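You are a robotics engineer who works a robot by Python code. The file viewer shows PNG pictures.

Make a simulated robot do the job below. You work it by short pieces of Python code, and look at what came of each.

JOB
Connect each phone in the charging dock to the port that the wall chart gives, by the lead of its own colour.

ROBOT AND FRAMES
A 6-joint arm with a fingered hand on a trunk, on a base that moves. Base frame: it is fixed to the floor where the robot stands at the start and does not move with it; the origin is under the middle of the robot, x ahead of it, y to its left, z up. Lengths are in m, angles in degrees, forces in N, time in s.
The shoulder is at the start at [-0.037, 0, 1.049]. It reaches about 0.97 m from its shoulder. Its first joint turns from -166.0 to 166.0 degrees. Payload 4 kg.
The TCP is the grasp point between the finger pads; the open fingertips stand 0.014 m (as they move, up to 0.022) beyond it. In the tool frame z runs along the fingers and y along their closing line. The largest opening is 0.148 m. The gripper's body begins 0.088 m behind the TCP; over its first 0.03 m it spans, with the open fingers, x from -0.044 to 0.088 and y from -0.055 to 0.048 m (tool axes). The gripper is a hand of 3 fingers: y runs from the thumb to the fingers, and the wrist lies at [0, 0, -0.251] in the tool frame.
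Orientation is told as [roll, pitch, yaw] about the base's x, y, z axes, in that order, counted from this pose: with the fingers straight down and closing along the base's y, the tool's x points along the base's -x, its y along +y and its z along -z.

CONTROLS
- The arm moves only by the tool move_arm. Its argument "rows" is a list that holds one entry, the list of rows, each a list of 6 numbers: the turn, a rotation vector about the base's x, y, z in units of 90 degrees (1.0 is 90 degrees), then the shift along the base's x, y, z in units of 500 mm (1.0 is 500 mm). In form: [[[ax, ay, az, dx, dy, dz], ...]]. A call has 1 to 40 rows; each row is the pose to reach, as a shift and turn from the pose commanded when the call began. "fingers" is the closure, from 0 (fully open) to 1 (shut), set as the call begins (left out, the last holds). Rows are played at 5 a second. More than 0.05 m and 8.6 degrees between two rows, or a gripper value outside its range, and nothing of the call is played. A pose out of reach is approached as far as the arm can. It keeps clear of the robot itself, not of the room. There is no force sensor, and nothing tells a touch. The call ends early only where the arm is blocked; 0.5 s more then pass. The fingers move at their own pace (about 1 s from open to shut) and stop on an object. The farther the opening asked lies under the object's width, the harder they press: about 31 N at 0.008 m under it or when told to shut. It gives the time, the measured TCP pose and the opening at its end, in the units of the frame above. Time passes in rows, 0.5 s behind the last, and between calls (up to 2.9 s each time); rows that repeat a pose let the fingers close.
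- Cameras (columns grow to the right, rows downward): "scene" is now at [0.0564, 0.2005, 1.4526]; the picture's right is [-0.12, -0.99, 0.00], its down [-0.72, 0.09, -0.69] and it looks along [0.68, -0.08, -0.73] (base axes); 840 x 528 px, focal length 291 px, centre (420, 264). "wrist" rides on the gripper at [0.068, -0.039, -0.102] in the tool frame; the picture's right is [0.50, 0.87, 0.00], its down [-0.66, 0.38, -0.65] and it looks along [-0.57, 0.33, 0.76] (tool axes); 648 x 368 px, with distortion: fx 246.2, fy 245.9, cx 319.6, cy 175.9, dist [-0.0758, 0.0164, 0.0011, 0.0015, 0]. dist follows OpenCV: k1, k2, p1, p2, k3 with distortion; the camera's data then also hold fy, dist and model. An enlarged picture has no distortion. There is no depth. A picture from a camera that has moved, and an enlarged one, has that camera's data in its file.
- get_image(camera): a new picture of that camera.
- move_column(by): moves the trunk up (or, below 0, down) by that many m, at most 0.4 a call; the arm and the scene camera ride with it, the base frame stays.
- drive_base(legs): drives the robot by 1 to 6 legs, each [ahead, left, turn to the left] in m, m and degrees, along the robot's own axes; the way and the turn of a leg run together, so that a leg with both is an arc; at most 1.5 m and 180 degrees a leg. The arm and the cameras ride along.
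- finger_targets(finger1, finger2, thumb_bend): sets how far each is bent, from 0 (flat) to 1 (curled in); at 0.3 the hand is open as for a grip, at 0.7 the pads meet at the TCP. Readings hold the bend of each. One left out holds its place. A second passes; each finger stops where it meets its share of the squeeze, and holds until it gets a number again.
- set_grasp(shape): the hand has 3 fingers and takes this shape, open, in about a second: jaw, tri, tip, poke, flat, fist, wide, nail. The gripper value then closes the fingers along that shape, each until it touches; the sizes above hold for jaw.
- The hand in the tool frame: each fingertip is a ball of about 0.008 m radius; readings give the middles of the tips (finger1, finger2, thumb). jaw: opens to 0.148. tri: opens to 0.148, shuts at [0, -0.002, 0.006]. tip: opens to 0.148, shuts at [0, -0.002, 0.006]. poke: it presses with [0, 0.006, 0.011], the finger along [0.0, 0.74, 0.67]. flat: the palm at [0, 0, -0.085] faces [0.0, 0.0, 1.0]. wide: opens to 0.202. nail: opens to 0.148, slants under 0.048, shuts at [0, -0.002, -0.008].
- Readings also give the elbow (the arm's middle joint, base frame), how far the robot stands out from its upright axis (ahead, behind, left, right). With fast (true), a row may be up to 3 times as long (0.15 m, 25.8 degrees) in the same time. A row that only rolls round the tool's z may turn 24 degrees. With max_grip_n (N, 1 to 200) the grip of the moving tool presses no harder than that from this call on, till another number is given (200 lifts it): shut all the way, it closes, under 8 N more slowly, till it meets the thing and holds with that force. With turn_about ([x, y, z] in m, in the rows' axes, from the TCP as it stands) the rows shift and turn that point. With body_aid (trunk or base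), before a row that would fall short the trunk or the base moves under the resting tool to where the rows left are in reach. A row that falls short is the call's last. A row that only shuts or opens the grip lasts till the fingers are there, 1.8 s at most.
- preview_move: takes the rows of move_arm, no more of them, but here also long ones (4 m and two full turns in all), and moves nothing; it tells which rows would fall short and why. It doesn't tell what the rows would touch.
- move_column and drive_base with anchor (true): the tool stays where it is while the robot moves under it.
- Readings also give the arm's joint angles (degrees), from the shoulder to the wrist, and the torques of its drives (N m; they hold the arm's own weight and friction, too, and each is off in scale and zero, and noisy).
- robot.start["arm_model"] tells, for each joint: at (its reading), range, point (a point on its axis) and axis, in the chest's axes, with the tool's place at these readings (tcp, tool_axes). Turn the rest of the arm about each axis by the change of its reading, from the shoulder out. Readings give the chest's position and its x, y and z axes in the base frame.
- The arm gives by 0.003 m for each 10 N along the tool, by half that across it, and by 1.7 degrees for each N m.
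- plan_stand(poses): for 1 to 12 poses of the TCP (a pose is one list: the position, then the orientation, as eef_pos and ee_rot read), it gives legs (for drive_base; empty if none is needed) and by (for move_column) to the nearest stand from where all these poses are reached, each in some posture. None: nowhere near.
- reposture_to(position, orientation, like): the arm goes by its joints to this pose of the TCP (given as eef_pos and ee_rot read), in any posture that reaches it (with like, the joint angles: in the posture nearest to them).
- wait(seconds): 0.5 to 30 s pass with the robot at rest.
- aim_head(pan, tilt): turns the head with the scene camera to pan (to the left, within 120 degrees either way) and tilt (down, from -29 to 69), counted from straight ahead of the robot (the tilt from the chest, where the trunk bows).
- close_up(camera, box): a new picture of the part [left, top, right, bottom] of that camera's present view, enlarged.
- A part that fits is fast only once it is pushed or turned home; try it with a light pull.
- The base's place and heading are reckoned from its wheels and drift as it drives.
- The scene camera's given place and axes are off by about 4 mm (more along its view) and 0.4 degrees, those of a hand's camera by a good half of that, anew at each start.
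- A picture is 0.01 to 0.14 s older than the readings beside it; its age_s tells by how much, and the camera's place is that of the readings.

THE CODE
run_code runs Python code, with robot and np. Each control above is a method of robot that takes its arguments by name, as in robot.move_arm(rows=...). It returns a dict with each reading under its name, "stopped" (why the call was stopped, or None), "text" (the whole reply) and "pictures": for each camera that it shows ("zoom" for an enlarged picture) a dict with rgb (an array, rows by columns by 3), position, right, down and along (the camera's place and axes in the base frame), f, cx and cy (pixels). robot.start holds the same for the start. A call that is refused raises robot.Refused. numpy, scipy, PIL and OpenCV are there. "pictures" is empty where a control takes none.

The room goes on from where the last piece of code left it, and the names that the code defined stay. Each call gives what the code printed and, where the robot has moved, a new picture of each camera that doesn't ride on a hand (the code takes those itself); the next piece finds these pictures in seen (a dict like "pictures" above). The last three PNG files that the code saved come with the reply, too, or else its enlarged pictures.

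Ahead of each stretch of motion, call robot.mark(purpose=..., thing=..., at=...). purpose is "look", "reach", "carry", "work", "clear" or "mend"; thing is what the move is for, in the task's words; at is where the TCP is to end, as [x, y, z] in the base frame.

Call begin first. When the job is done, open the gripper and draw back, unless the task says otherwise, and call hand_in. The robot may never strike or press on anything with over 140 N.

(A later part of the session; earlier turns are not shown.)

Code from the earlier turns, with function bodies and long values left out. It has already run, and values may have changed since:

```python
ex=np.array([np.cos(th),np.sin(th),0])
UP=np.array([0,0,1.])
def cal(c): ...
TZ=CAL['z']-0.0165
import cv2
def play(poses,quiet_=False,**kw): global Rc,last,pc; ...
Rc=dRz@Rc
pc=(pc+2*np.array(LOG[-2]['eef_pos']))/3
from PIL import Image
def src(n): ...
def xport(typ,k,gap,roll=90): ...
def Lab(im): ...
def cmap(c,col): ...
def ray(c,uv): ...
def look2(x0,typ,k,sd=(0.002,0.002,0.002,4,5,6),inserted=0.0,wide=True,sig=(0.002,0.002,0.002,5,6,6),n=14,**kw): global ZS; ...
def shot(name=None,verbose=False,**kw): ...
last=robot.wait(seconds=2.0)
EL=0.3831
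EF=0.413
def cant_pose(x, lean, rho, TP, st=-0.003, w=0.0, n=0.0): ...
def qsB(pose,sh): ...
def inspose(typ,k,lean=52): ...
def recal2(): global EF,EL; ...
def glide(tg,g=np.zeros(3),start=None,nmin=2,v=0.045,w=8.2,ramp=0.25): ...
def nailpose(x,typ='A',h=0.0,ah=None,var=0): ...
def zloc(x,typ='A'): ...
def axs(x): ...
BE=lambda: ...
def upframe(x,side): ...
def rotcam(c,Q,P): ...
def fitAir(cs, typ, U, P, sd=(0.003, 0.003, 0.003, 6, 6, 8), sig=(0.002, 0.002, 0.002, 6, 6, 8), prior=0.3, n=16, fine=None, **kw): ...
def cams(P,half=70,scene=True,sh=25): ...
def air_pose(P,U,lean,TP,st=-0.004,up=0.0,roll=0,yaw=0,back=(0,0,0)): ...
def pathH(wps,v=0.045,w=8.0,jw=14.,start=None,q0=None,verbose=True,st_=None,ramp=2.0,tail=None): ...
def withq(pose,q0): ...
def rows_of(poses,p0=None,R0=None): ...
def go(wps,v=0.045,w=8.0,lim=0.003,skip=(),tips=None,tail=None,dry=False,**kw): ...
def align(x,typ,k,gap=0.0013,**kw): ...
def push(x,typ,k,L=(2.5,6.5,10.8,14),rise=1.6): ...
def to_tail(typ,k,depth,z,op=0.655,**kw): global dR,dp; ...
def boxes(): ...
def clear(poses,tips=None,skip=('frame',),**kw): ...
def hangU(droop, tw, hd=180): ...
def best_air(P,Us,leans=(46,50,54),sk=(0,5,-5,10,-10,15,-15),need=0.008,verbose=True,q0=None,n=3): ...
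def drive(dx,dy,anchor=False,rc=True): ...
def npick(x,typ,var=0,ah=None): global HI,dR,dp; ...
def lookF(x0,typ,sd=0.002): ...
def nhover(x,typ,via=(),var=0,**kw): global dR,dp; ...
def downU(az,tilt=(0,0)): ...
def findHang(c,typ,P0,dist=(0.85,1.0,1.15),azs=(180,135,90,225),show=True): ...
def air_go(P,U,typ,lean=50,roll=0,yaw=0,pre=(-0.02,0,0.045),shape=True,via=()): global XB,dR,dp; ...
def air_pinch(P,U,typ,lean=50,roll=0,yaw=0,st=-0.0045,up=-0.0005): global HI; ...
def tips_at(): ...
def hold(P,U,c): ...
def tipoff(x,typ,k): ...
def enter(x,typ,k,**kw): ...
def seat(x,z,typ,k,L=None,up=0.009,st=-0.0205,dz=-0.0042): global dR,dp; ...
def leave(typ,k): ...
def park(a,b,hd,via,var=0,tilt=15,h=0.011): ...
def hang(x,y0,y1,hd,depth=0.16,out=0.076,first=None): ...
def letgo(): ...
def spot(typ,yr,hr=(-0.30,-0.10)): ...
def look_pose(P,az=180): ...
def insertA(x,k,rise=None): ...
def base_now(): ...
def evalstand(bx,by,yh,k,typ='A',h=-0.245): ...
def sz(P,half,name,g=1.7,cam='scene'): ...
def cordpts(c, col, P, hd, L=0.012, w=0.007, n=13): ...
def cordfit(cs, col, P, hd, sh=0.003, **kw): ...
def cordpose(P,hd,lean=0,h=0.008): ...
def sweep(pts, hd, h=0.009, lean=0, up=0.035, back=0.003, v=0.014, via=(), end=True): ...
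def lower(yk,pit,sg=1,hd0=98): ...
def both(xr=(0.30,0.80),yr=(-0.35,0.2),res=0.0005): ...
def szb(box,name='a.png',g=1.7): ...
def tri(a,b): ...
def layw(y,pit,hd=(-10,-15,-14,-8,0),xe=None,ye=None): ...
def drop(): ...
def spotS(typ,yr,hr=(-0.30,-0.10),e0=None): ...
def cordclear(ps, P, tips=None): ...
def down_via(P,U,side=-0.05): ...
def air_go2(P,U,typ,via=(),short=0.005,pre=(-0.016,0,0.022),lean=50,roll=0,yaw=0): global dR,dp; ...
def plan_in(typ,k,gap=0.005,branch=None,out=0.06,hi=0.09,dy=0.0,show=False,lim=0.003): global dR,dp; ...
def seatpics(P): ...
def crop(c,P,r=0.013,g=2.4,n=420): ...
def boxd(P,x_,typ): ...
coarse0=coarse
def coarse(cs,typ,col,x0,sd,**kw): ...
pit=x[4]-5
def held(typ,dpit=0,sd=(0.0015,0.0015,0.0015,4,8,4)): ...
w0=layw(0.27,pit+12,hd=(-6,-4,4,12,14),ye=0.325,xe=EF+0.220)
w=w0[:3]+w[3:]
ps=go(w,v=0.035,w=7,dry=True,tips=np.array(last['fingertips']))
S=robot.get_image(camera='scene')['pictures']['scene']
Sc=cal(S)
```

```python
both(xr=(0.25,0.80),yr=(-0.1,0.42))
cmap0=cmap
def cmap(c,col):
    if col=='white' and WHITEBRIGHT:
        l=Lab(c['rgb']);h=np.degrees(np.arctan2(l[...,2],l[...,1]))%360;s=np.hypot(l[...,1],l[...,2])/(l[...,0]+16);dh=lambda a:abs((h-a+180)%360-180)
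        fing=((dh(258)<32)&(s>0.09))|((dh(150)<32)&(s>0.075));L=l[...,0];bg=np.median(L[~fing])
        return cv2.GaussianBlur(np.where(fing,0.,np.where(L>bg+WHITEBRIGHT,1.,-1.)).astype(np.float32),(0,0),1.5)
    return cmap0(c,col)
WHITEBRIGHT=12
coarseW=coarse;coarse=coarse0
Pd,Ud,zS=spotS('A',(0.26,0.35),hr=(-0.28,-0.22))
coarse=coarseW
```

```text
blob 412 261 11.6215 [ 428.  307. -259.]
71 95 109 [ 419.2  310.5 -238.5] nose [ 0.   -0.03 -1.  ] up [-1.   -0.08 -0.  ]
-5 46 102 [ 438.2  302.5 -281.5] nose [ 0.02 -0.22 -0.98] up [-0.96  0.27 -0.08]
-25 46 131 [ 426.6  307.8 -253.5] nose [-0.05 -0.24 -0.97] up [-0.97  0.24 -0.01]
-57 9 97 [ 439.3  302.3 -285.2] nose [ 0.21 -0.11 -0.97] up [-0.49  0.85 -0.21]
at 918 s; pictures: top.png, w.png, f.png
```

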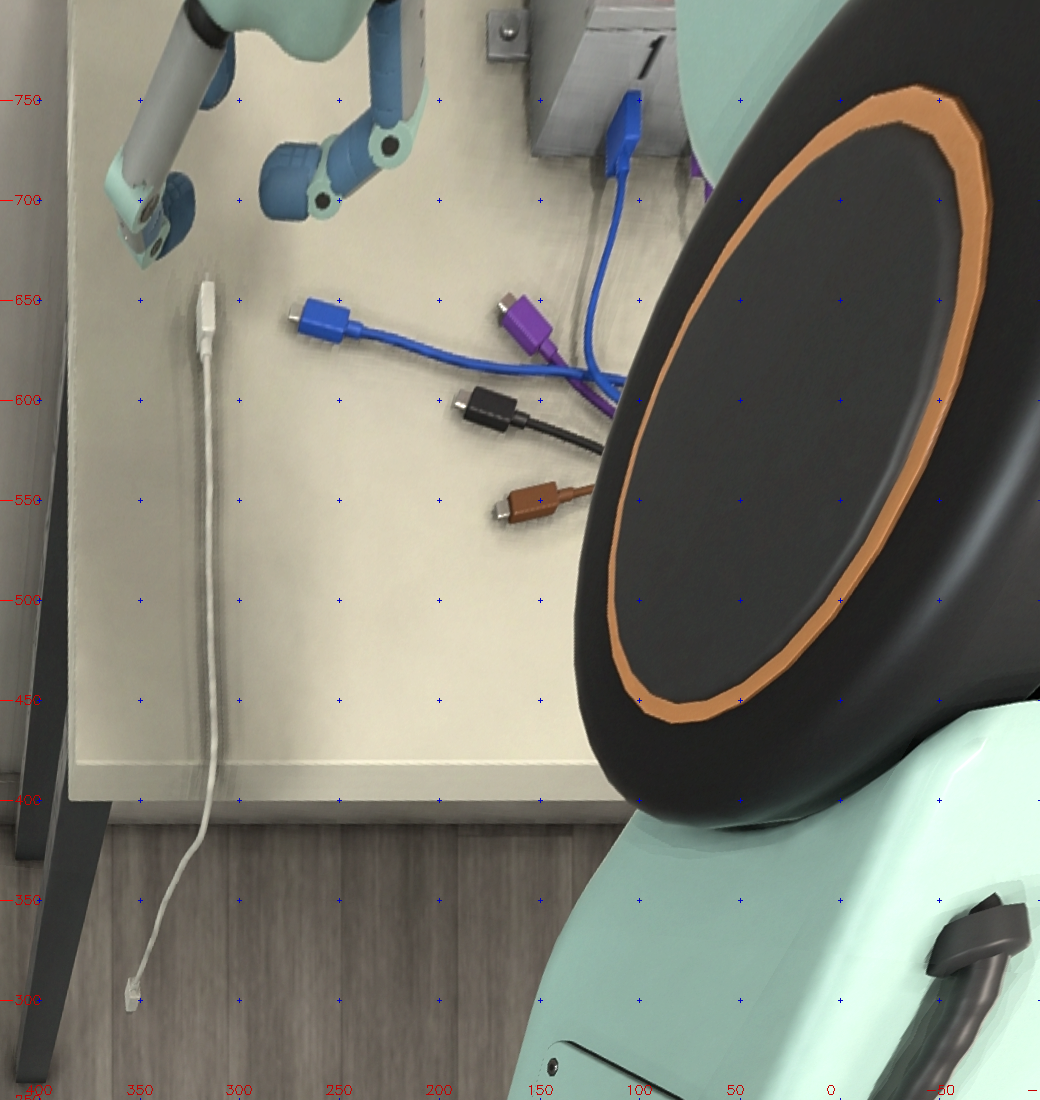

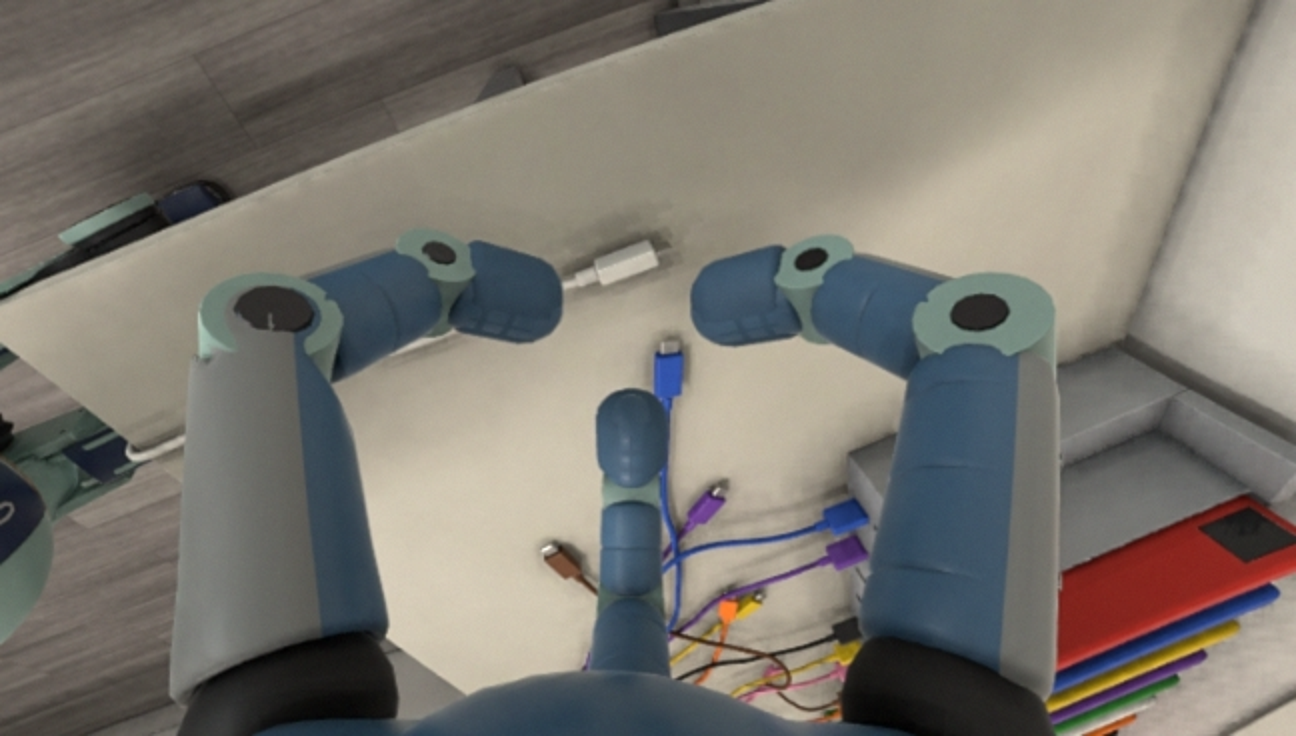

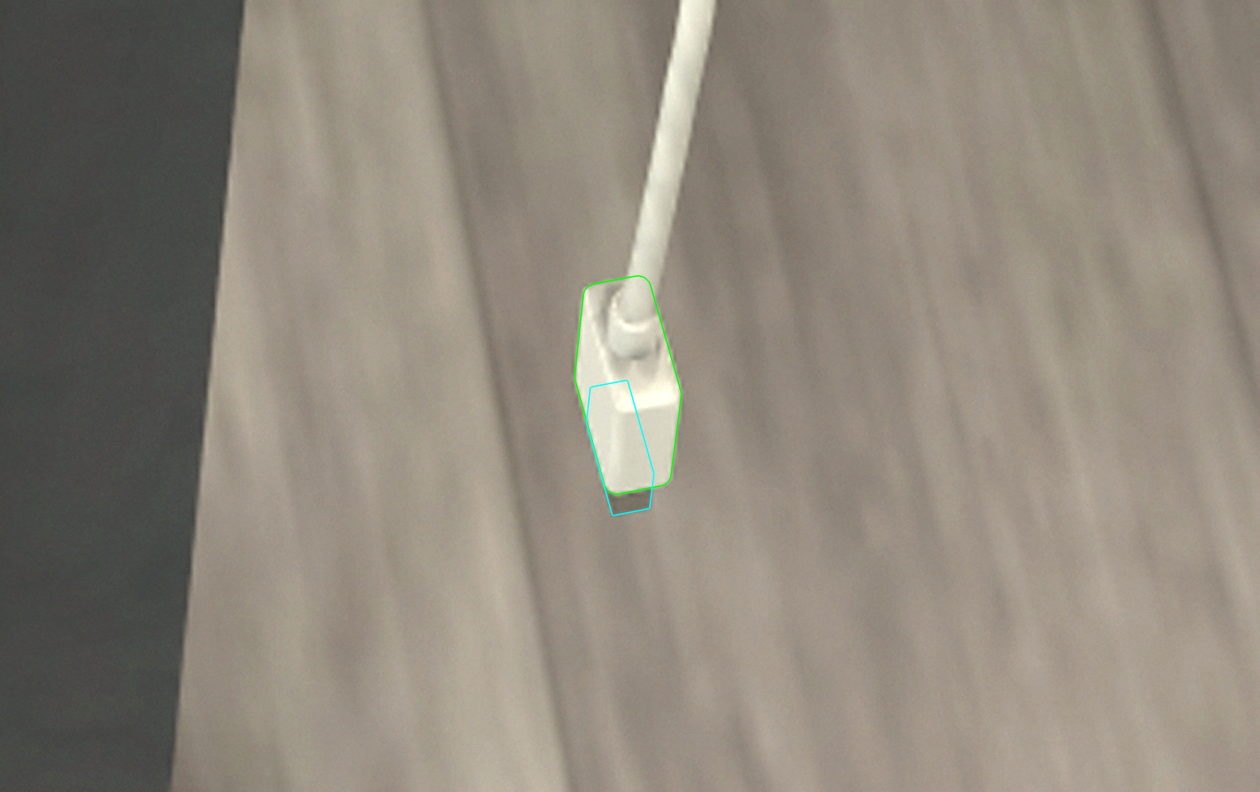

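```python
via=down_via(Pd,Ud);Pd,Ud=air_go2(Pd,Ud,'A',via)
```

```text
rows 19 way [[-7, 28, 60, 0, 64, 53], [-2, -4, 109, -1, 61, 13], [-5, -1, 133, -4, 27, 8], [-11, 22, 139, 24, -17, -18], [-11, 34, 142, 10, -50, -4], [-11, 37, 138, 10, -49, -5]] J2min -6 J3 60 144 |J5|min 1
clearance all > 12 mm
t 919.4 bend [0.68, 0.67, 0.6] tips [[15.8, 9.8, -6.6], [-18.6, 11.6, -4.7], [0.7, -12.1, -10.7]] 
t 923.9 tips [[19.5, 11.7, 6.3], [-19.6, 11.0, 5.4], [0.3, 28.3, -38.3]] q [-11, 37, 138, 10, -49, -5] tq [0.31, -18.27, 0.16, -0.01, -0.55, 0.15] err [ 0.  -0.4 -1.3]
no ports in view
fitJ A [ 423.07  308.95 -241.12] [-25.3  -0.7  89. ] inl ['164/203'] sd [0.21 0.22 0.34] [0.3 0.5 0.4]
  plug frame: L [-10.9   3.7 -17.7] R [-11.    2.   21.4] heights L,R [-237.6 -238.6] hand [ 0.1 49.9 -0.1]
fitJ A [ 423.1   308.96 -241.15] [-25.3  -0.7  88.9] inl ['164/203'] sd [0.21 0.22 0.33] [0.3 0.5 0.4]
  plug frame: L [-10.9   3.8 -17.7] R [-11.    2.   21.4] heights L,R [-237.6 -238.6] hand [ 0.1 49.9 -0.1]
air [ 421.9  310.2 -242.7] nose [ 0.02 -0.04 -1.  ] up [-1.   -0.1  -0.01] tips [[-11.0, -21.4, 2.0], [-10.9, 17.7, 3.8], [-55.8, -2.1, 17.8]] hand [-0.4 50.6  0.9]
at 924 s; pictures: scene, w.png, f.png
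```

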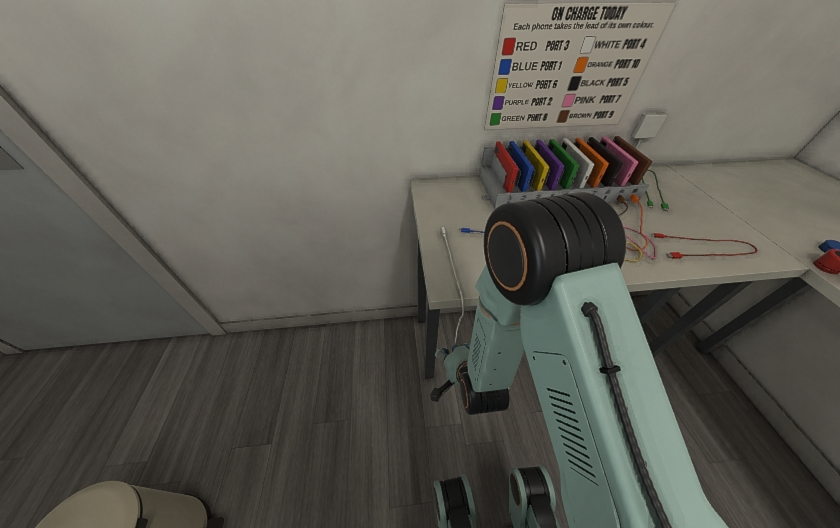

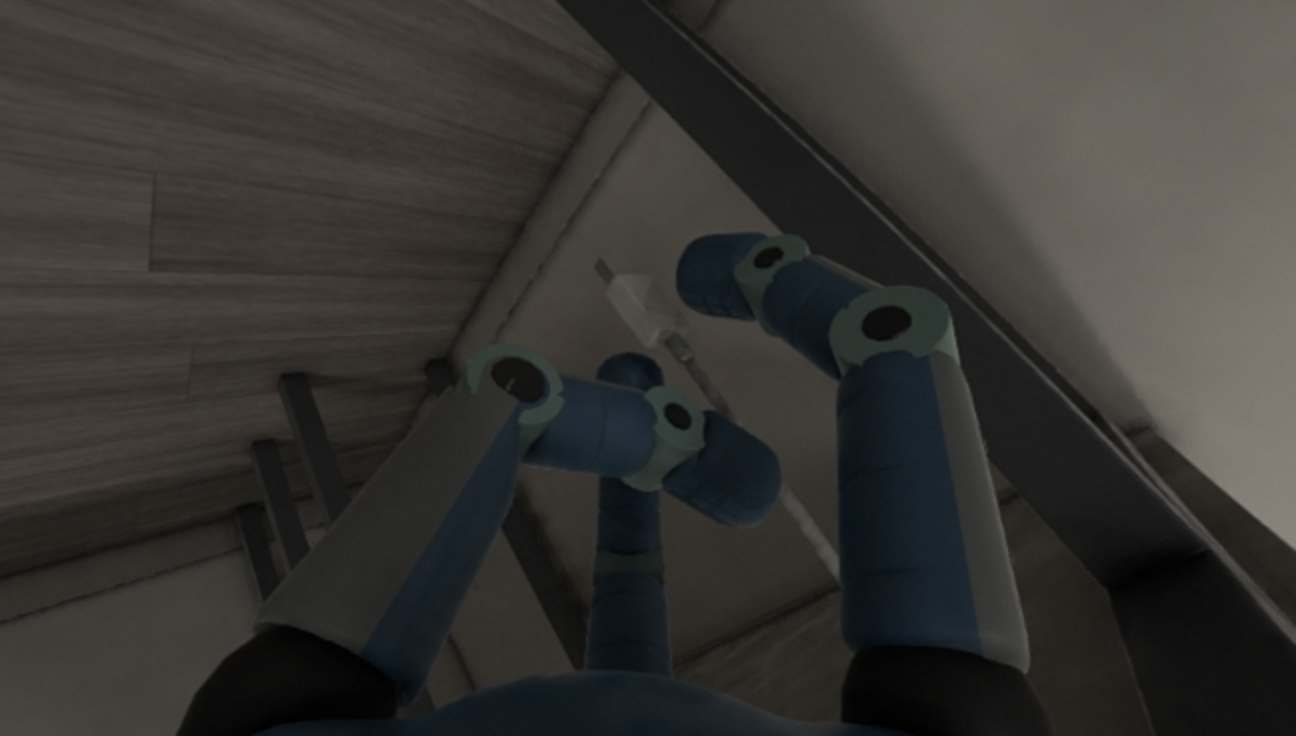

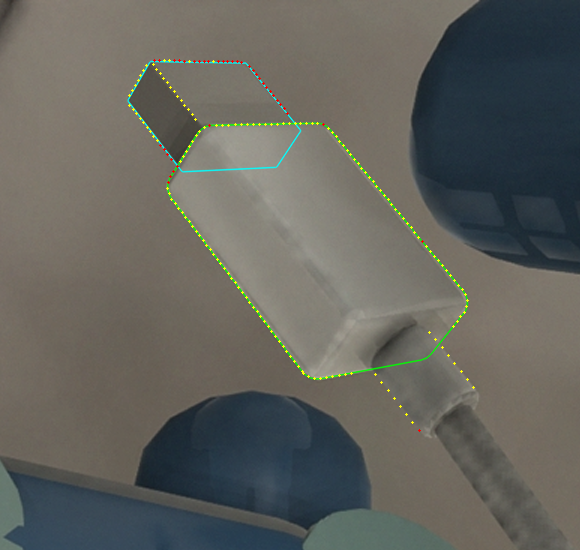

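```python
Pd,Ud=air_pinch(Pd,Ud,'A',lean=51,st=-0.0045,up=0.001);print(tips_at())
assert abs(tips_at()[2])<3.2
ps=plan_in('A',4,dy=-0.11,show=True)
```

```text
t 924.8 tips [[19.5, 11.7, 6.3], [-19.6, 11.0, 5.4], [0.3, 28.3, -38.3]] q [-10, 37, 137, 9, -48, -6] tq [-0.04, -17.79, -0.3, 0.15, -0.56, 0.18] err [-0.1  1.3  0.5]
t 926.1 bend [0.68, 0.68, 1.0] tips [[10.3, 4.4, 6.7], [-9.4, 5.6, 7.2], [0.3, 28.3, -38.3]] 
no ports in view
fitJ A [ 423.61  309.27 -240.06] [-23.7  -0.6  90.1] inl ['113/152'] sd [0.35 0.35 0.48] [0.4 0.5 0.8]
  plug frame: L [ -4.6  -1.4 -10.3] R [-5.  -0.1  9.3] heights L,R [-241.4 -240.1] hand [-0.2 51.1 -0. ]
fitJ A [ 423.53  309.25 -239.98] [-23.7  -0.7  90.1] inl ['113/152'] sd [0.34 0.34 0.47] [0.4 0.5 0.8]
  plug frame: L [ -4.5  -1.5 -10.4] R [-5.  -0.2  9.3] heights L,R [-241.4 -240.1] hand [-0.2 51.1 -0. ]
air [ 419.2  310.1 -244.6] nose [ 0.03 -0.08 -1.  ] up [-1.   -0.09 -0.03] tips [[-5.0, -9.3, -0.2], [-4.5, 10.4, -1.5], [-54.7, 2.8, 8.8]] hand [-2.3 51.8 -0.2]
ray fix 2.8; tips at [-6.1 -0.8  1.2]
[-6.1038 -0.8     1.2473]
branch [26, 31, 80, -105, -22, -84] vert False rows 27 clear 7.4 A5r J3max 158 ok False
branch [26, 31, 80, -105, -22, -84] vert True rows 34 clear 7.4 A5r J3max 139 ok True
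branch [26, 31, 80, 75, 22, 96] vert False rows 29 clear 7.4 A5r J3max 145 ok True
branch [26, 31, 80, 75, 22, 96] vert True rows 36 clear 7.4 A5r J3max 139 ok True
[ 409.  305. -232.] [ 0.02 -0.08 -1.  ] [-10.  36. 138.  11. -46.  -5.]
[ 387.  288. -201.] [-0.08 -0.03 -1.  ] [-12.  28. 140.  23. -36.  -3.]
[ 371.  271. -167.] [-0.11  0.1  -0.99] [-11.  19. 142.  35. -27.  -0.]
[ 362.  257. -132.] [-0.08  0.25 -0.97] [ -9.  11. 143.  44. -19.   3.]
[358. 243. -94.] [ 0.03  0.39 -0.92] [ -5.   3. 144.  52. -12.   7.]
[356. 228. -53.] [ 0.18  0.5  -0.85] [ -1.  -5. 145.  59.  -6.  12.]
[357. 214. -13.] [ 0.35  0.57 -0.74] [  4. -12. 145.  65.   0.  17.]
[365. 199.  23.] [ 0.53  0.59 -0.61] [ 10. -16. 144.  70.   6.  23.]
[397. 173.  62.] [ 0.69  0.56 -0.46] [ 15. -16. 139.  75.  11.  31.]
[448. 138.  93.] [ 0.82  0.48 -0.3 ] [ 20. -12. 130.  78.  16.  41.]
[498. 100.  97.] [ 0.91  0.37 -0.18] [ 24.  -4. 121.  81.  20.  52.]
[551.  55.  85.] [ 0.97  0.23 -0.1 ] [ 27.   6. 110.  82.  22.  66.]
[616.   8.  61.] [ 1.    0.07 -0.03] [28. 18. 96. 82. 24. 81.]
[673. -12.  38.] [ 1.   -0.01  0.  ] [27. 28. 84. 79. 23. 92.]
[693. -10.  29.] [1. 0. 0.] [26. 31. 80. 75. 22. 96.]
at 926 s; pictures: scene, w.png, f.png
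```

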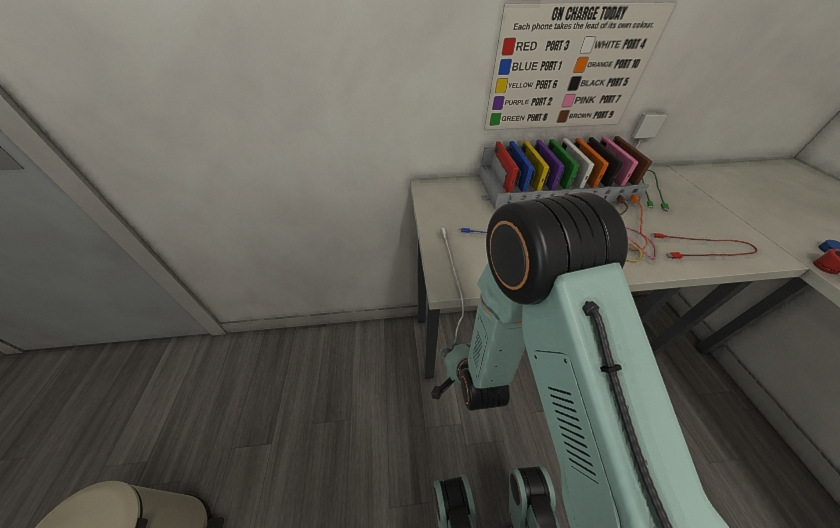

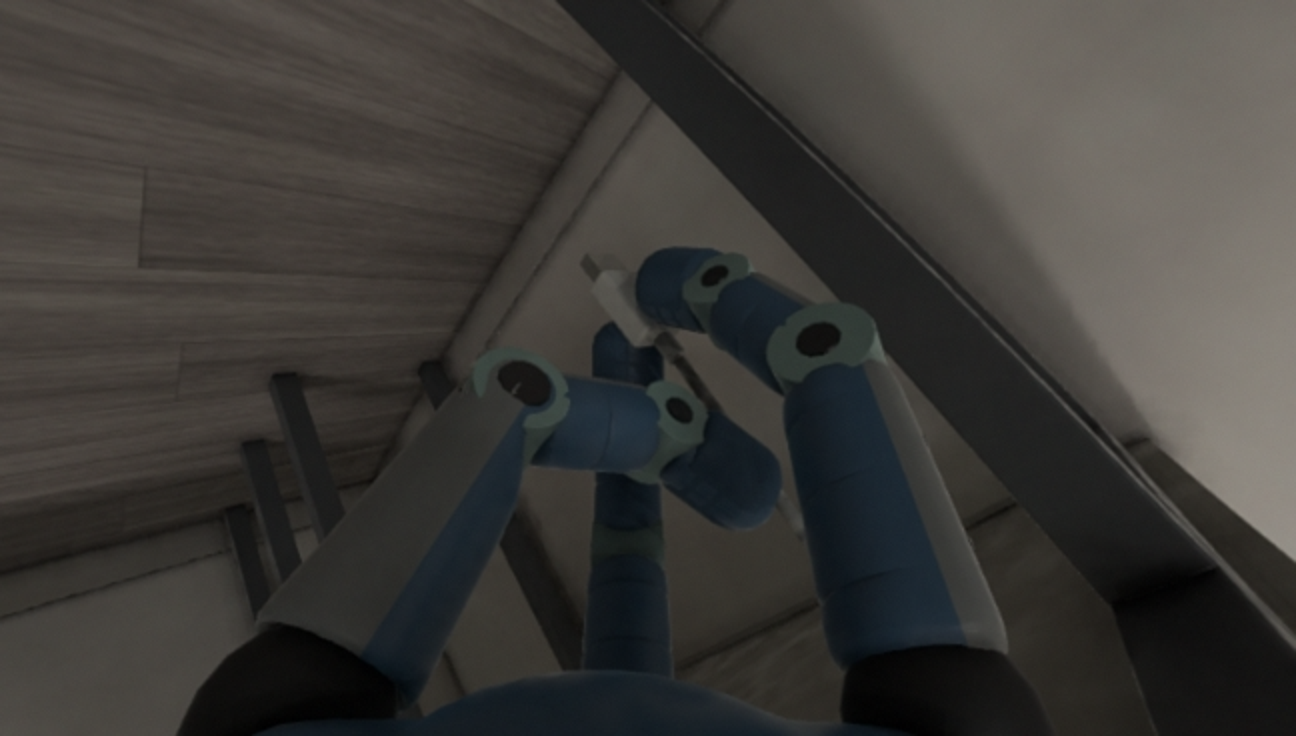

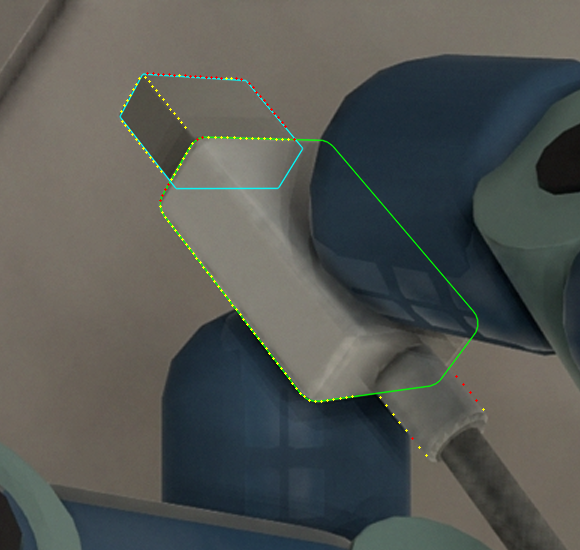

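```python
import time
robot.mark(purpose='carry',thing='white lead, A plug to port 4',at=ps[-1][0].tolist())
play(ps)
x,z=look2(xport('A',4,0.005),'A',4);print(tips_at(),tipoff(x,'A',4))
```

```text
t 932.7 tips [[10.2, 4.6, 6.5], [-9.4, 5.6, 7.2], [0.4, 27.5, -38.2]] q [26, 31, 80, 76, 22, 95] tq [2.69, -23.91, -7.93, 0.62, -0.11, 0.07] err [-1.1  1.3  1. ]
   tieE n 60 (21 horiz) score 0.40 shift [-0.04  0.01]
fitJ A [700.64  -6.97  18.88] [ 1.4  0.5 90.4] inl ['104/123', '68/79'] sd [0.04 0.07 0.07] [0.2 0.3 0.4]
  plug frame: L [-5.7  0.1 -8.7] R [-6.8  1.4 10.8] heights L,R [19.  20.1] hand [23.6 52.   0.2]
fitJ A [700.64  -6.97  18.88] [ 1.4  0.5 90.4] inl ['104/123', '68/79'] sd [0.04 0.07 0.07] [0.2 0.3 0.4]
  plug frame: L [-5.6  0.1 -8.7] R [-6.8  1.4 10.8] heights L,R [19.  20.1] hand [23.6 52.   0.2]
  tip rel port: ahead -5.89 left 2.93 up 2.56 | yaw 1.4 pitch 0.5 roll 90.4
[-6.2421 -0.7444  1.2304] [-5.8926  2.927   2.5631]
at 933 s; pictures: scene, w.png, f.png
```

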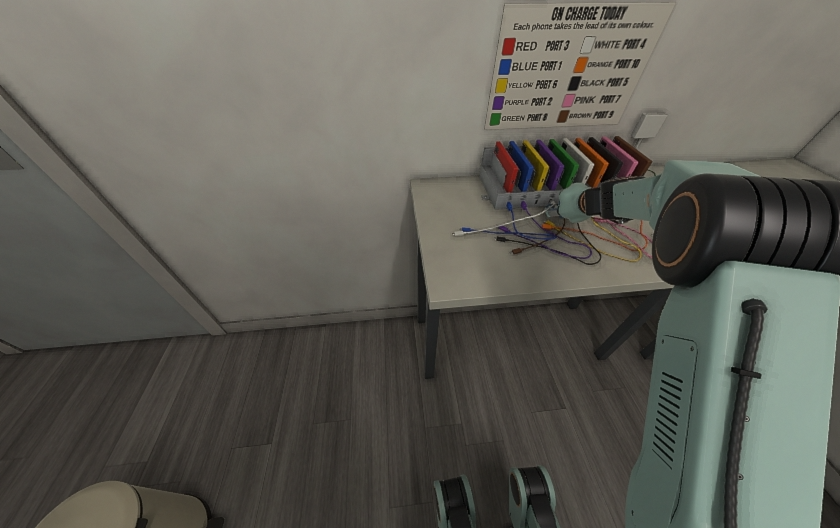

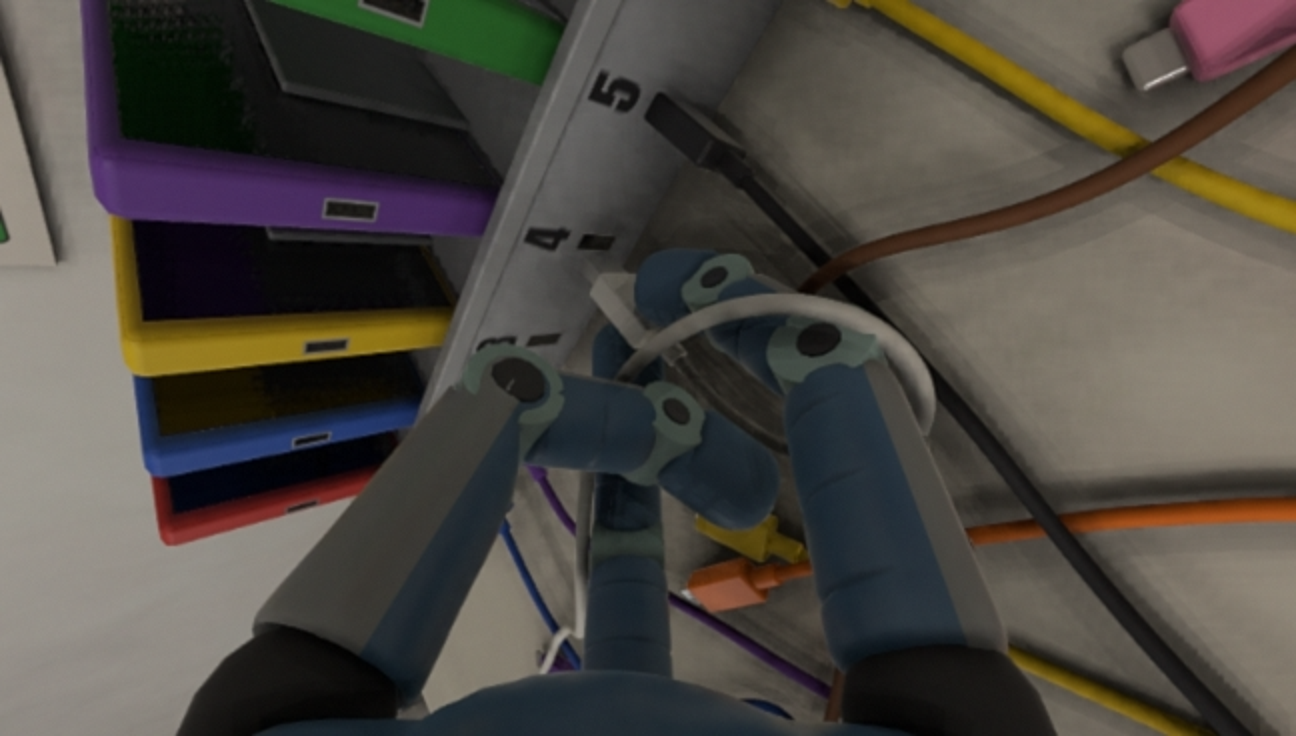

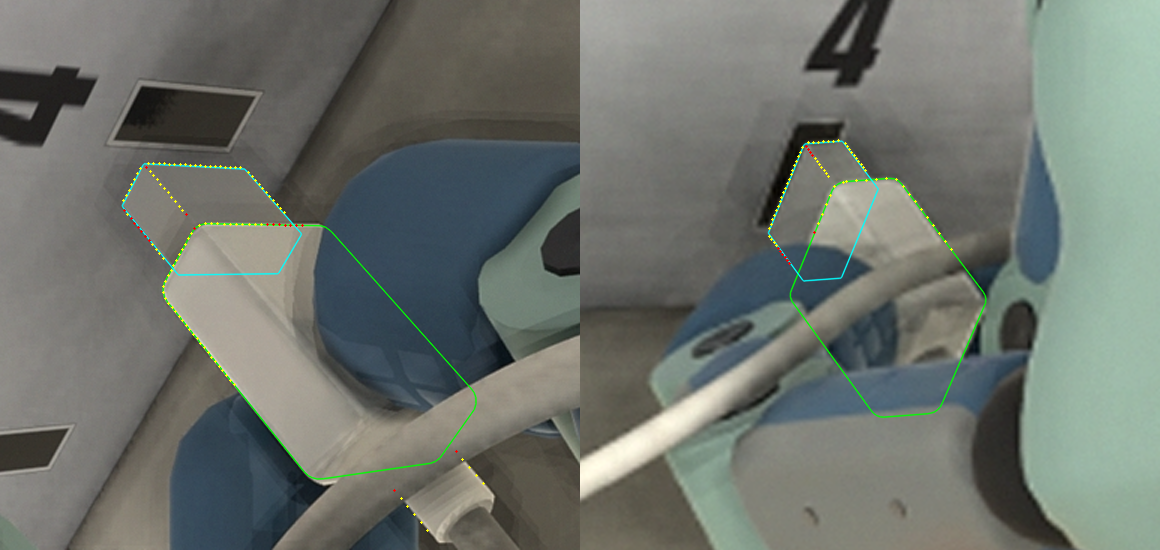

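```python
x,z=insertA(x,4)
```

```text
t 933.5 tips [[10.2, 4.6, 6.5], [-9.4, 5.6, 7.2], [0.4, 27.5, -38.2]] q [26, 32, 79, 74, 21, 99] tq [2.74, -24.72, -7.65, 0.56, -0.14, 0.04] err [-2.7  1.6 -0.7]
   tieE n 32 (12 horiz) score 0.45 shift [0.01 0.05]
fitJ A [704.98  -9.18  15.61] [ 0.1  0.1 89.9] inl ['100/123', '60/78'] sd [0.05 0.07 0.08] [0.2 0.3 0.4]
  plug frame: L [-5.6 -0.  -8.8] R [-6.7  1.3 10.8] heights L,R [15.6 16.9] hand [22.3 51.5 -0.3]
fitJ A [704.98  -9.18  15.61] [ 0.1  0.1 89.9] inl ['100/123', '59/77'] sd [0.05 0.07 0.08] [0.2 0.3 0.4]
  plug frame: L [-5.6 -0.  -8.8] R [-6.7  1.3 10.8] heights L,R [15.6 16.9] hand [22.3 51.5 -0.3]
  tip rel port: ahead -1.55 left 0.27 up -0.87 | yaw 0.1 pitch 0.1 roll 89.9
t 934.4 tips [[10.2, 4.6, 6.5], [-9.4, 5.6, 7.2], [0.4, 27.5, -38.2]] q [26, 32, 79, 73, 21, 99] tq [3.09, -24.26, -8.11, 0.46, -0.1, 0.08] err [-1.7  0.3 -0.8]
   tieE n 30 (11 horiz) score 0.43 shift [-0.04 -0.07]
fitJ A [704.88 -10.08  16.81] [ 0.   0.2 89.9] inl ['92/121', '60/77'] sd [0.05 0.07 0.07] [0.2 0.3 0.4]
  plug frame: L [-5.7  0.1 -8.7] R [-6.9  1.4 10.9] heights L,R [16.9 18.2] hand [22.3 51.5 -0.3]
fitJ A [704.88 -10.08  16.82] [ 0.   0.1 89.9] inl ['92/122', '60/77'] sd [0.05 0.07 0.07] [0.2 0.3 0.5]
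  plug frame: L [-5.7  0.1 -8.7] R [-6.9  1.4 10.9] heights L,R [16.9 18.2] hand [22.3 51.5 -0.3]
  tip rel port: ahead -1.65 left -0.66 up 0.37 | yaw 0.0 pitch 0.1 roll 89.9
t 935.3 tips [[10.2, 4.6, 6.5], [-9.4, 5.6, 7.2], [0.4, 27.5, -38.2]] q [25, 32, 78, 71, 21, 102] tq [3.04, -24.45, -7.82, 0.54, -0.13, 0.11] err [-0.1  0.1 -1.1]
   tieE n 31 (11 horiz) score 0.44 shift [ 0.04 -0.08]
fitJ A [705.98  -9.31  16.64] [ 0.2 -0.7 89.6] inl ['95/123', '48/76'] sd [0.06 0.09 0.09] [0.3 0.4 0.6]
  plug frame: L [-5.7  0.2 -8.7] R [-6.9  1.3 10.9] heights L,R [16.8 18.1] hand [22.3 51.  -0.3]
fitJ A [705.99  -9.31  16.64] [ 0.2 -0.7 89.6] inl ['97/123', '48/76'] sd [0.06 0.09 0.09] [0.3 0.4 0.6]
  plug frame: L [-5.7  0.2 -8.7] R [-6.9  1.3 10.9] heights L,R [16.8 18.1] hand [22.3 51.  -0.3]
  tip rel port: ahead -0.54 left 0.17 up -0.12 | yaw 0.2 pitch -0.7 roll 89.6
  tip rel port: ahead -0.54 left 0.17 up -0.12 | yaw 0.2 pitch -0.7 roll 89.6
t 936.4 tips [[7.8, 5.9, 6.8], [-8.0, 6.2, 6.2], [0.4, 27.5, -38.2]] q [25, 34, 74, 66, 21, 107] tq [1.6, -25.37, -9.23, 0.61, -0.31, 0.1] err [-3.4 -1.1 -0.1]
   tieE n 16 (6 horiz) score 0.32 shift [-0.08  0.17]
fitJ A [710.42  -9.52  16.62] [-1.9  2.5 88.9] inl ['55/104', '20/49'] sd [0.11 0.24 0.27] [0.5 0.6 1.2]
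  plug frame: L [ 0.9  1.9 -7.5] R [1.1 1.6 8.3] heights L,R [18.4 18.4] hand [22.2 50.9 -0.2]
fitJ A [710.9   -9.09  15.98] [-2.3  3.2 89.3] inl ['33/53', '16/21'] sd [0.13 0.26 0.28] [0.9 1.2 2.2]
  plug frame: L [ 0.4  2.5 -7. ] R [0.7 2.2 8.8] heights L,R [18.4 18.4] hand [22.2 50.9 -0.2]
  tip rel port: ahead 4.33 left -0.50 up 0.60 | yaw -2.3 pitch 3.2 roll 89.3
t 938.6 bend [0.65, 0.65, 1.0] tips [[13.8, 8.4, 6.2], [-13.4, 9.1, 6.4], [0.1, 27.0, -42.5]] 
clearance {'table': (9.8, 'F2d', 0), 'dock': (7.7, 'F2tip', 0), 'A5': (3.7, 'F1m', 0), 'A5r': (-1.2, 'F1m', 0)}
t 939.8 tips [[13.8, 8.4, 6.2], [-14.8, 8.5, 6.1], [0.1, 28.5, -38.9]] q [27, 31, 80, 78, 24, 92] tq [3.32, -23.53, -8.13, 0.4, 0.02, 0.11] err [-1.7  0.9 -0.6]
   tieE n 54 (18 horiz) score 0.37 shift [-0.12  0.05]
fitJ A [710.36 -10.13  16.18] [ 1.2  2.4 89.7] inl ['112/170', '57/107'] sd [0.05 0.06 0.06] [0.2 0.3 0.2]
  plug frame: L [-21.9   3.3 -16.4] R [-22.5   3.2  12.1] heights L,R [18.5 18.5] hand [25.6 52.3 -0. ]
fitJ A [710.47 -10.09  16.13] [ 1.6  1.6 89.5] inl ['99/123', '41/60'] sd [0.05 0.05 0.05] [0.2 0.3 0.2]
  plug frame: L [-21.9   3.1 -16.6] R [-22.7   3.   12. ] heights L,R [18.5 18.5] hand [25.6 52.3 -0. ]
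  tip rel port: ahead 3.92 left -0.10 up 0.20 | yaw 1.6 pitch 1.6 roll 89.5
t 940.6 tips [[13.8, 8.4, 6.2], [-14.8, 8.5, 6.1], [0.1, 28.5, -38.9]] q [27, 31, 79, 75, 25, 95] tq [3.23, -23.55, -8.05, 0.53, -0.04, 0.11] err [-0.1  0.8 -0.4]
t 941.6 bend [0.7, 0.7, 1.0] tips [[8.2, 4.4, 5.9], [-8.0, 4.6, 6.4], [-0.2, 28.6, -38.7]] 
L 17.9 c [-0.   1.3 -3.2]
t 943.3 tips [[7.6, 5.7, 6.6], [-9.1, 5.3, 6.4], [0.2, 27.2, -41.9]] q [26, 33, 76, 71, 25, 100] tq [-3.64, -22.5, -11.74, 1.56, -0.1, 0.13] err [-7.5 -2.8  3.5]
   tieE n 17 (5 horiz) score 0.34 shift [-0.04  0.05]
fitJ A [715.9   -9.22  16.35] [-0.8 -0.4 89.2] inl ['71/131', '30/81'] sd [0.07 0.12 0.13] [0.6 0.7 0.4]
  plug frame: L [-15.6   7.5  -7.4] R [-15.5   6.9   9.3] heights L,R [23.9 23.5] hand [25.6 51.6 -0. ]
fitJ A [715.87  -9.18  16.31] [-1.3  0.1 89.2] inl ['61/70', '20/25'] sd [0.06 0.13 0.13] [0.6 0.7 0.5]
  plug frame: L [-15.5   7.7  -7.2] R [-15.3   7.1   9.5] heights L,R [23.9 23.5] hand [25.6 51.6 -0. ]
  tip rel port: ahead 9.34 left -0.24 up -0.14 | yaw -1.3 pitch 0.1 roll 89.2
DEPTH [ 9.3408 -0.2357 -0.1439]
at 943 s; pictures: scene, w.png, f.png
```

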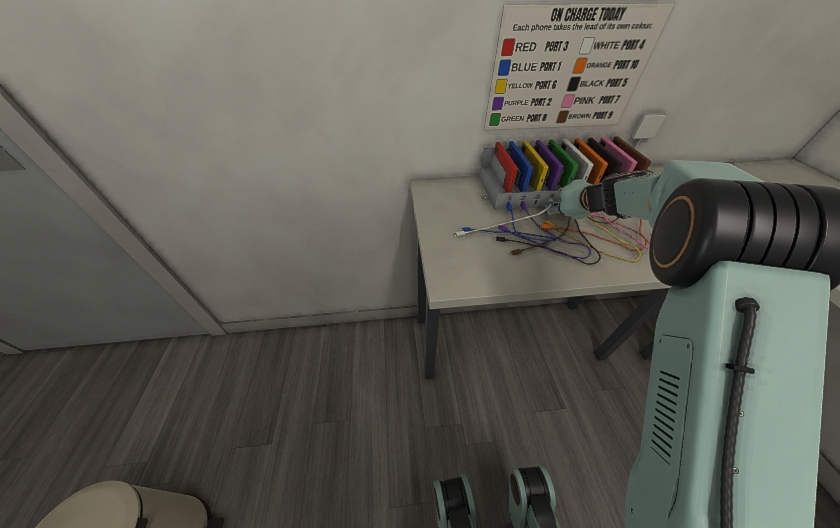

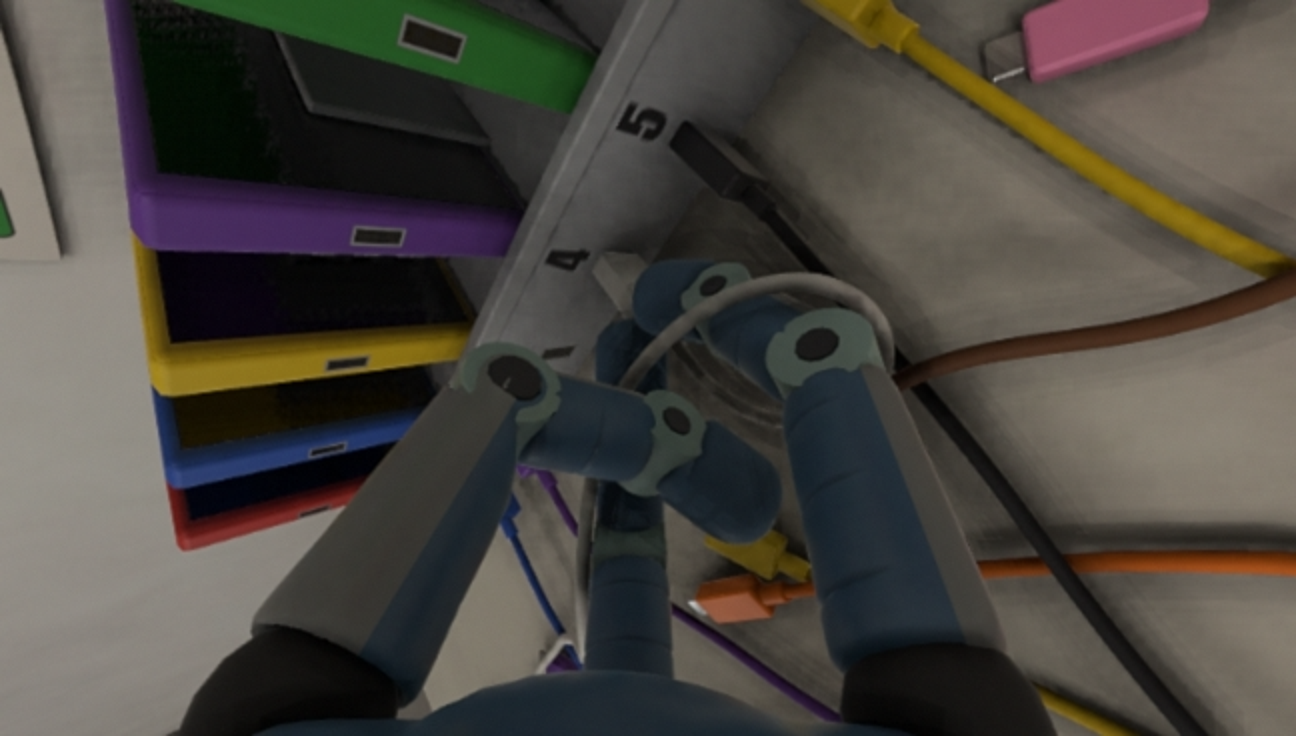

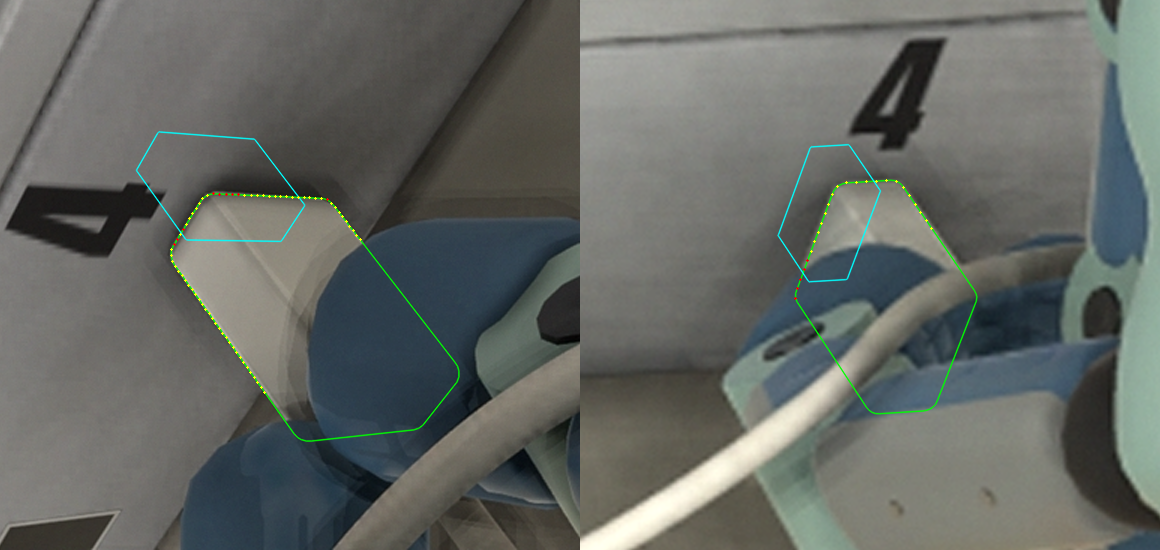

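```python
ps=leave('A',4);p0=pc.copy()
ps+=[(p0-ex*a*1e-3+UP*b*1e-3,Rc) for a,b in((40,48),(55,75))]
robot.mark(purpose='clear',thing='white lead',at=ps[-1][0].tolist());play(ps)
W,pv=shot(verbose=False);Image.fromarray(W['rgb']).resize((1296,736),Image.BICUBIC).save('w.png')
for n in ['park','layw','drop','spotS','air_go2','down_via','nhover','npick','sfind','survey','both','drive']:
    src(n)
```

```text
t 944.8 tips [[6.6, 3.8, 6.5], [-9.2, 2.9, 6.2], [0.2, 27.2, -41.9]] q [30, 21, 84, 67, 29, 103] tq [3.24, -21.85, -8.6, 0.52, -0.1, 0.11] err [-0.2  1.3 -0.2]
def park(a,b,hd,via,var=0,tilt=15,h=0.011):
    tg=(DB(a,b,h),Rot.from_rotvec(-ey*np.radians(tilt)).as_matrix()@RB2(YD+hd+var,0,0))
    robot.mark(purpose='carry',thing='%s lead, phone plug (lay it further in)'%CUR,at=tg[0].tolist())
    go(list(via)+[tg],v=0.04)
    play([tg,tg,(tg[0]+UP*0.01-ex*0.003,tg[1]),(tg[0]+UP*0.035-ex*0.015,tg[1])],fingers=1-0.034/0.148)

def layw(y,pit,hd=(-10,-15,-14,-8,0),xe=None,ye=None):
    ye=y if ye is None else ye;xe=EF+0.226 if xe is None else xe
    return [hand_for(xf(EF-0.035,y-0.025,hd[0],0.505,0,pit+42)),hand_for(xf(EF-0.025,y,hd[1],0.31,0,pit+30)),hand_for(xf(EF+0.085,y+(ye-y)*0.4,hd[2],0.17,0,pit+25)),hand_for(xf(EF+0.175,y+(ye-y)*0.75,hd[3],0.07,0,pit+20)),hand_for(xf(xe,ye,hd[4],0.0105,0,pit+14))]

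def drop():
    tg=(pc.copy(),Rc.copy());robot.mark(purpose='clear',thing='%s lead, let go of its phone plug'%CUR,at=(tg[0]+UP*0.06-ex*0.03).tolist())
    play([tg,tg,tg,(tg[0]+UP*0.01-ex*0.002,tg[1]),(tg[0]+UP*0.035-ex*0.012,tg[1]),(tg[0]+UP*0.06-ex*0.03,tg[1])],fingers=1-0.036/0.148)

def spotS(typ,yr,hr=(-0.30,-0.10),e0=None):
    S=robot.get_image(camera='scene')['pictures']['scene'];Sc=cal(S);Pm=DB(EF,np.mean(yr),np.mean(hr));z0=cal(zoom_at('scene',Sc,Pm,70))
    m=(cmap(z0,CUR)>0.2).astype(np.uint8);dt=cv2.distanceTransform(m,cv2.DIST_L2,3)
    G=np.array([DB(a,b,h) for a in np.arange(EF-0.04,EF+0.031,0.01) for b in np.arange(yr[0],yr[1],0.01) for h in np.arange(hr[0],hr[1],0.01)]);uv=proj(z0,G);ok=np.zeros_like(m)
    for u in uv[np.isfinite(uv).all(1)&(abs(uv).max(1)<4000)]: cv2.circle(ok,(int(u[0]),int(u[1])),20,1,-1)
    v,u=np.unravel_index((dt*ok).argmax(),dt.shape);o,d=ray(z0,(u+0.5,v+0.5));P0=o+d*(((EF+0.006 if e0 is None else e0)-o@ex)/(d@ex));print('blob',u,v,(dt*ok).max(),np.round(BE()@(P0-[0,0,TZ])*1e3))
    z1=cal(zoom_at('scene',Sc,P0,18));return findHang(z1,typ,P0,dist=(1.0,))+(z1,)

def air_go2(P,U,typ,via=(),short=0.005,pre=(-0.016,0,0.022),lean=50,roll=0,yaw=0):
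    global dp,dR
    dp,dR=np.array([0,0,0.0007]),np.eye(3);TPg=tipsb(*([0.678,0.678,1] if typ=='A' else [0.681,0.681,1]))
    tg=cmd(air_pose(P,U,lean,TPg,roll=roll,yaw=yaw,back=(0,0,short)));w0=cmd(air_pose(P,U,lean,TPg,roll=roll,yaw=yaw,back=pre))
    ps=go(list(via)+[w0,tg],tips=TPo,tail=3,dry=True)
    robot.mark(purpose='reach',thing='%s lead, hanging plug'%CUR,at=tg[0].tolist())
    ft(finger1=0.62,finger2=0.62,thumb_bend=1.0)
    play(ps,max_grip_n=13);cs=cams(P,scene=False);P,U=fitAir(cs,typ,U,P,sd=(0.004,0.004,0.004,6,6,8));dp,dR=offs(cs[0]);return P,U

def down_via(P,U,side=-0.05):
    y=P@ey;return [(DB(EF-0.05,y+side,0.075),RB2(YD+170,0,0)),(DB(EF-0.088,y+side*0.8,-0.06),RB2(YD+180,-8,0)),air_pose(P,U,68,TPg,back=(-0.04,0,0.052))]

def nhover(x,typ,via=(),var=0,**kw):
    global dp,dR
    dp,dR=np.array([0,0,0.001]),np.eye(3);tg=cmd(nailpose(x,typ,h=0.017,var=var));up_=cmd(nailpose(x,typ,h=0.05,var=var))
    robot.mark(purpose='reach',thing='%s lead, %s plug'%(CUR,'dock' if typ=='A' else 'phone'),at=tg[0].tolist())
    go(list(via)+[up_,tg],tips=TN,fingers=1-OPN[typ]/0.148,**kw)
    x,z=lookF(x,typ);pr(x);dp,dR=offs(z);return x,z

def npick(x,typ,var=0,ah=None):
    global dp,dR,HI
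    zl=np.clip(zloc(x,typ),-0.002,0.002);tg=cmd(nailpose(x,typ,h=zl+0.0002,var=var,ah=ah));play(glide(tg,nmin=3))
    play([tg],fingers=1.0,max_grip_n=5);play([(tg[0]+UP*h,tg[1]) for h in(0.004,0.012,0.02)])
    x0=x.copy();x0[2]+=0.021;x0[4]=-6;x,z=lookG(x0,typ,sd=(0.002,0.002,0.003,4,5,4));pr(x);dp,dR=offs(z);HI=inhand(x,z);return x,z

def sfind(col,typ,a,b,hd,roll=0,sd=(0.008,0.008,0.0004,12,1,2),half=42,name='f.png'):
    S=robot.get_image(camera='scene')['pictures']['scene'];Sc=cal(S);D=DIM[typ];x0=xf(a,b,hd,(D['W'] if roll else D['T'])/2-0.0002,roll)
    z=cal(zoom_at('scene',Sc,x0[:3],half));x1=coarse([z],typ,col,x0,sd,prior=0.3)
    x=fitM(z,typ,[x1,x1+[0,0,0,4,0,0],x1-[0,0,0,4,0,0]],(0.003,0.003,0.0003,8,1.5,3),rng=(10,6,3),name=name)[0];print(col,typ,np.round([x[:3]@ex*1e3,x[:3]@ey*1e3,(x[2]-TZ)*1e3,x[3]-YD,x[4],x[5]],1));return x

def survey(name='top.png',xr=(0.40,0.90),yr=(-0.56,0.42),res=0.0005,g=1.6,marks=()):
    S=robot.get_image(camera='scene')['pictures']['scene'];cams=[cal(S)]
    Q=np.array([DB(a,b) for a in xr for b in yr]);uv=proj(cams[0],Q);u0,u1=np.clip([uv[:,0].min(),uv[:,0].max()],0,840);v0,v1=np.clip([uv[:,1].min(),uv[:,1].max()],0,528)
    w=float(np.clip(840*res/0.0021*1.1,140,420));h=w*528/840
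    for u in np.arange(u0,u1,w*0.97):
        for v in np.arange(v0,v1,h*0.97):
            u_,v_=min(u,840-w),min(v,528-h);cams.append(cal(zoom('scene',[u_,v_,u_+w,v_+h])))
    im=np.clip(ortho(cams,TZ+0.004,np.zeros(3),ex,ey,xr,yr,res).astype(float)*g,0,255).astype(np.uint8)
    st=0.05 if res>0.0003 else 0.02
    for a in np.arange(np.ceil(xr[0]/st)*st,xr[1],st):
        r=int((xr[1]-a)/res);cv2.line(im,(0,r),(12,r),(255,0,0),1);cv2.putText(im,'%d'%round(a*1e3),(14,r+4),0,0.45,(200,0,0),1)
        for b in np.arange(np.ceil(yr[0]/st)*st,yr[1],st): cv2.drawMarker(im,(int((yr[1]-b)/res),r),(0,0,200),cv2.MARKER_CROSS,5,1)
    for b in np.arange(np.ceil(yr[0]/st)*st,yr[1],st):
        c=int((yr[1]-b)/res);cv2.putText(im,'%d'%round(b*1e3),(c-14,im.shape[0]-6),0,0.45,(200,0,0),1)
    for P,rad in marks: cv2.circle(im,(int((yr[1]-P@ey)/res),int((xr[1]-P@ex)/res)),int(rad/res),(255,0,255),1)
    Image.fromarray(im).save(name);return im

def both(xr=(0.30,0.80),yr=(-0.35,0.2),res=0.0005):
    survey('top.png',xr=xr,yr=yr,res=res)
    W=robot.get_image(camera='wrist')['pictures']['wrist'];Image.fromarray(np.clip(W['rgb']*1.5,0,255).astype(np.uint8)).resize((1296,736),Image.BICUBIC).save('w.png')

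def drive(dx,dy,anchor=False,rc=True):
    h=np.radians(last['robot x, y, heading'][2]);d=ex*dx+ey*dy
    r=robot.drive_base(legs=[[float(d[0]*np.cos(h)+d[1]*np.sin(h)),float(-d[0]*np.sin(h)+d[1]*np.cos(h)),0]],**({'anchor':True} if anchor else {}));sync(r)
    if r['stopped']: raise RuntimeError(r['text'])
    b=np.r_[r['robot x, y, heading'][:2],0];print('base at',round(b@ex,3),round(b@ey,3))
at 945 s; pictures: scene, w.png
```

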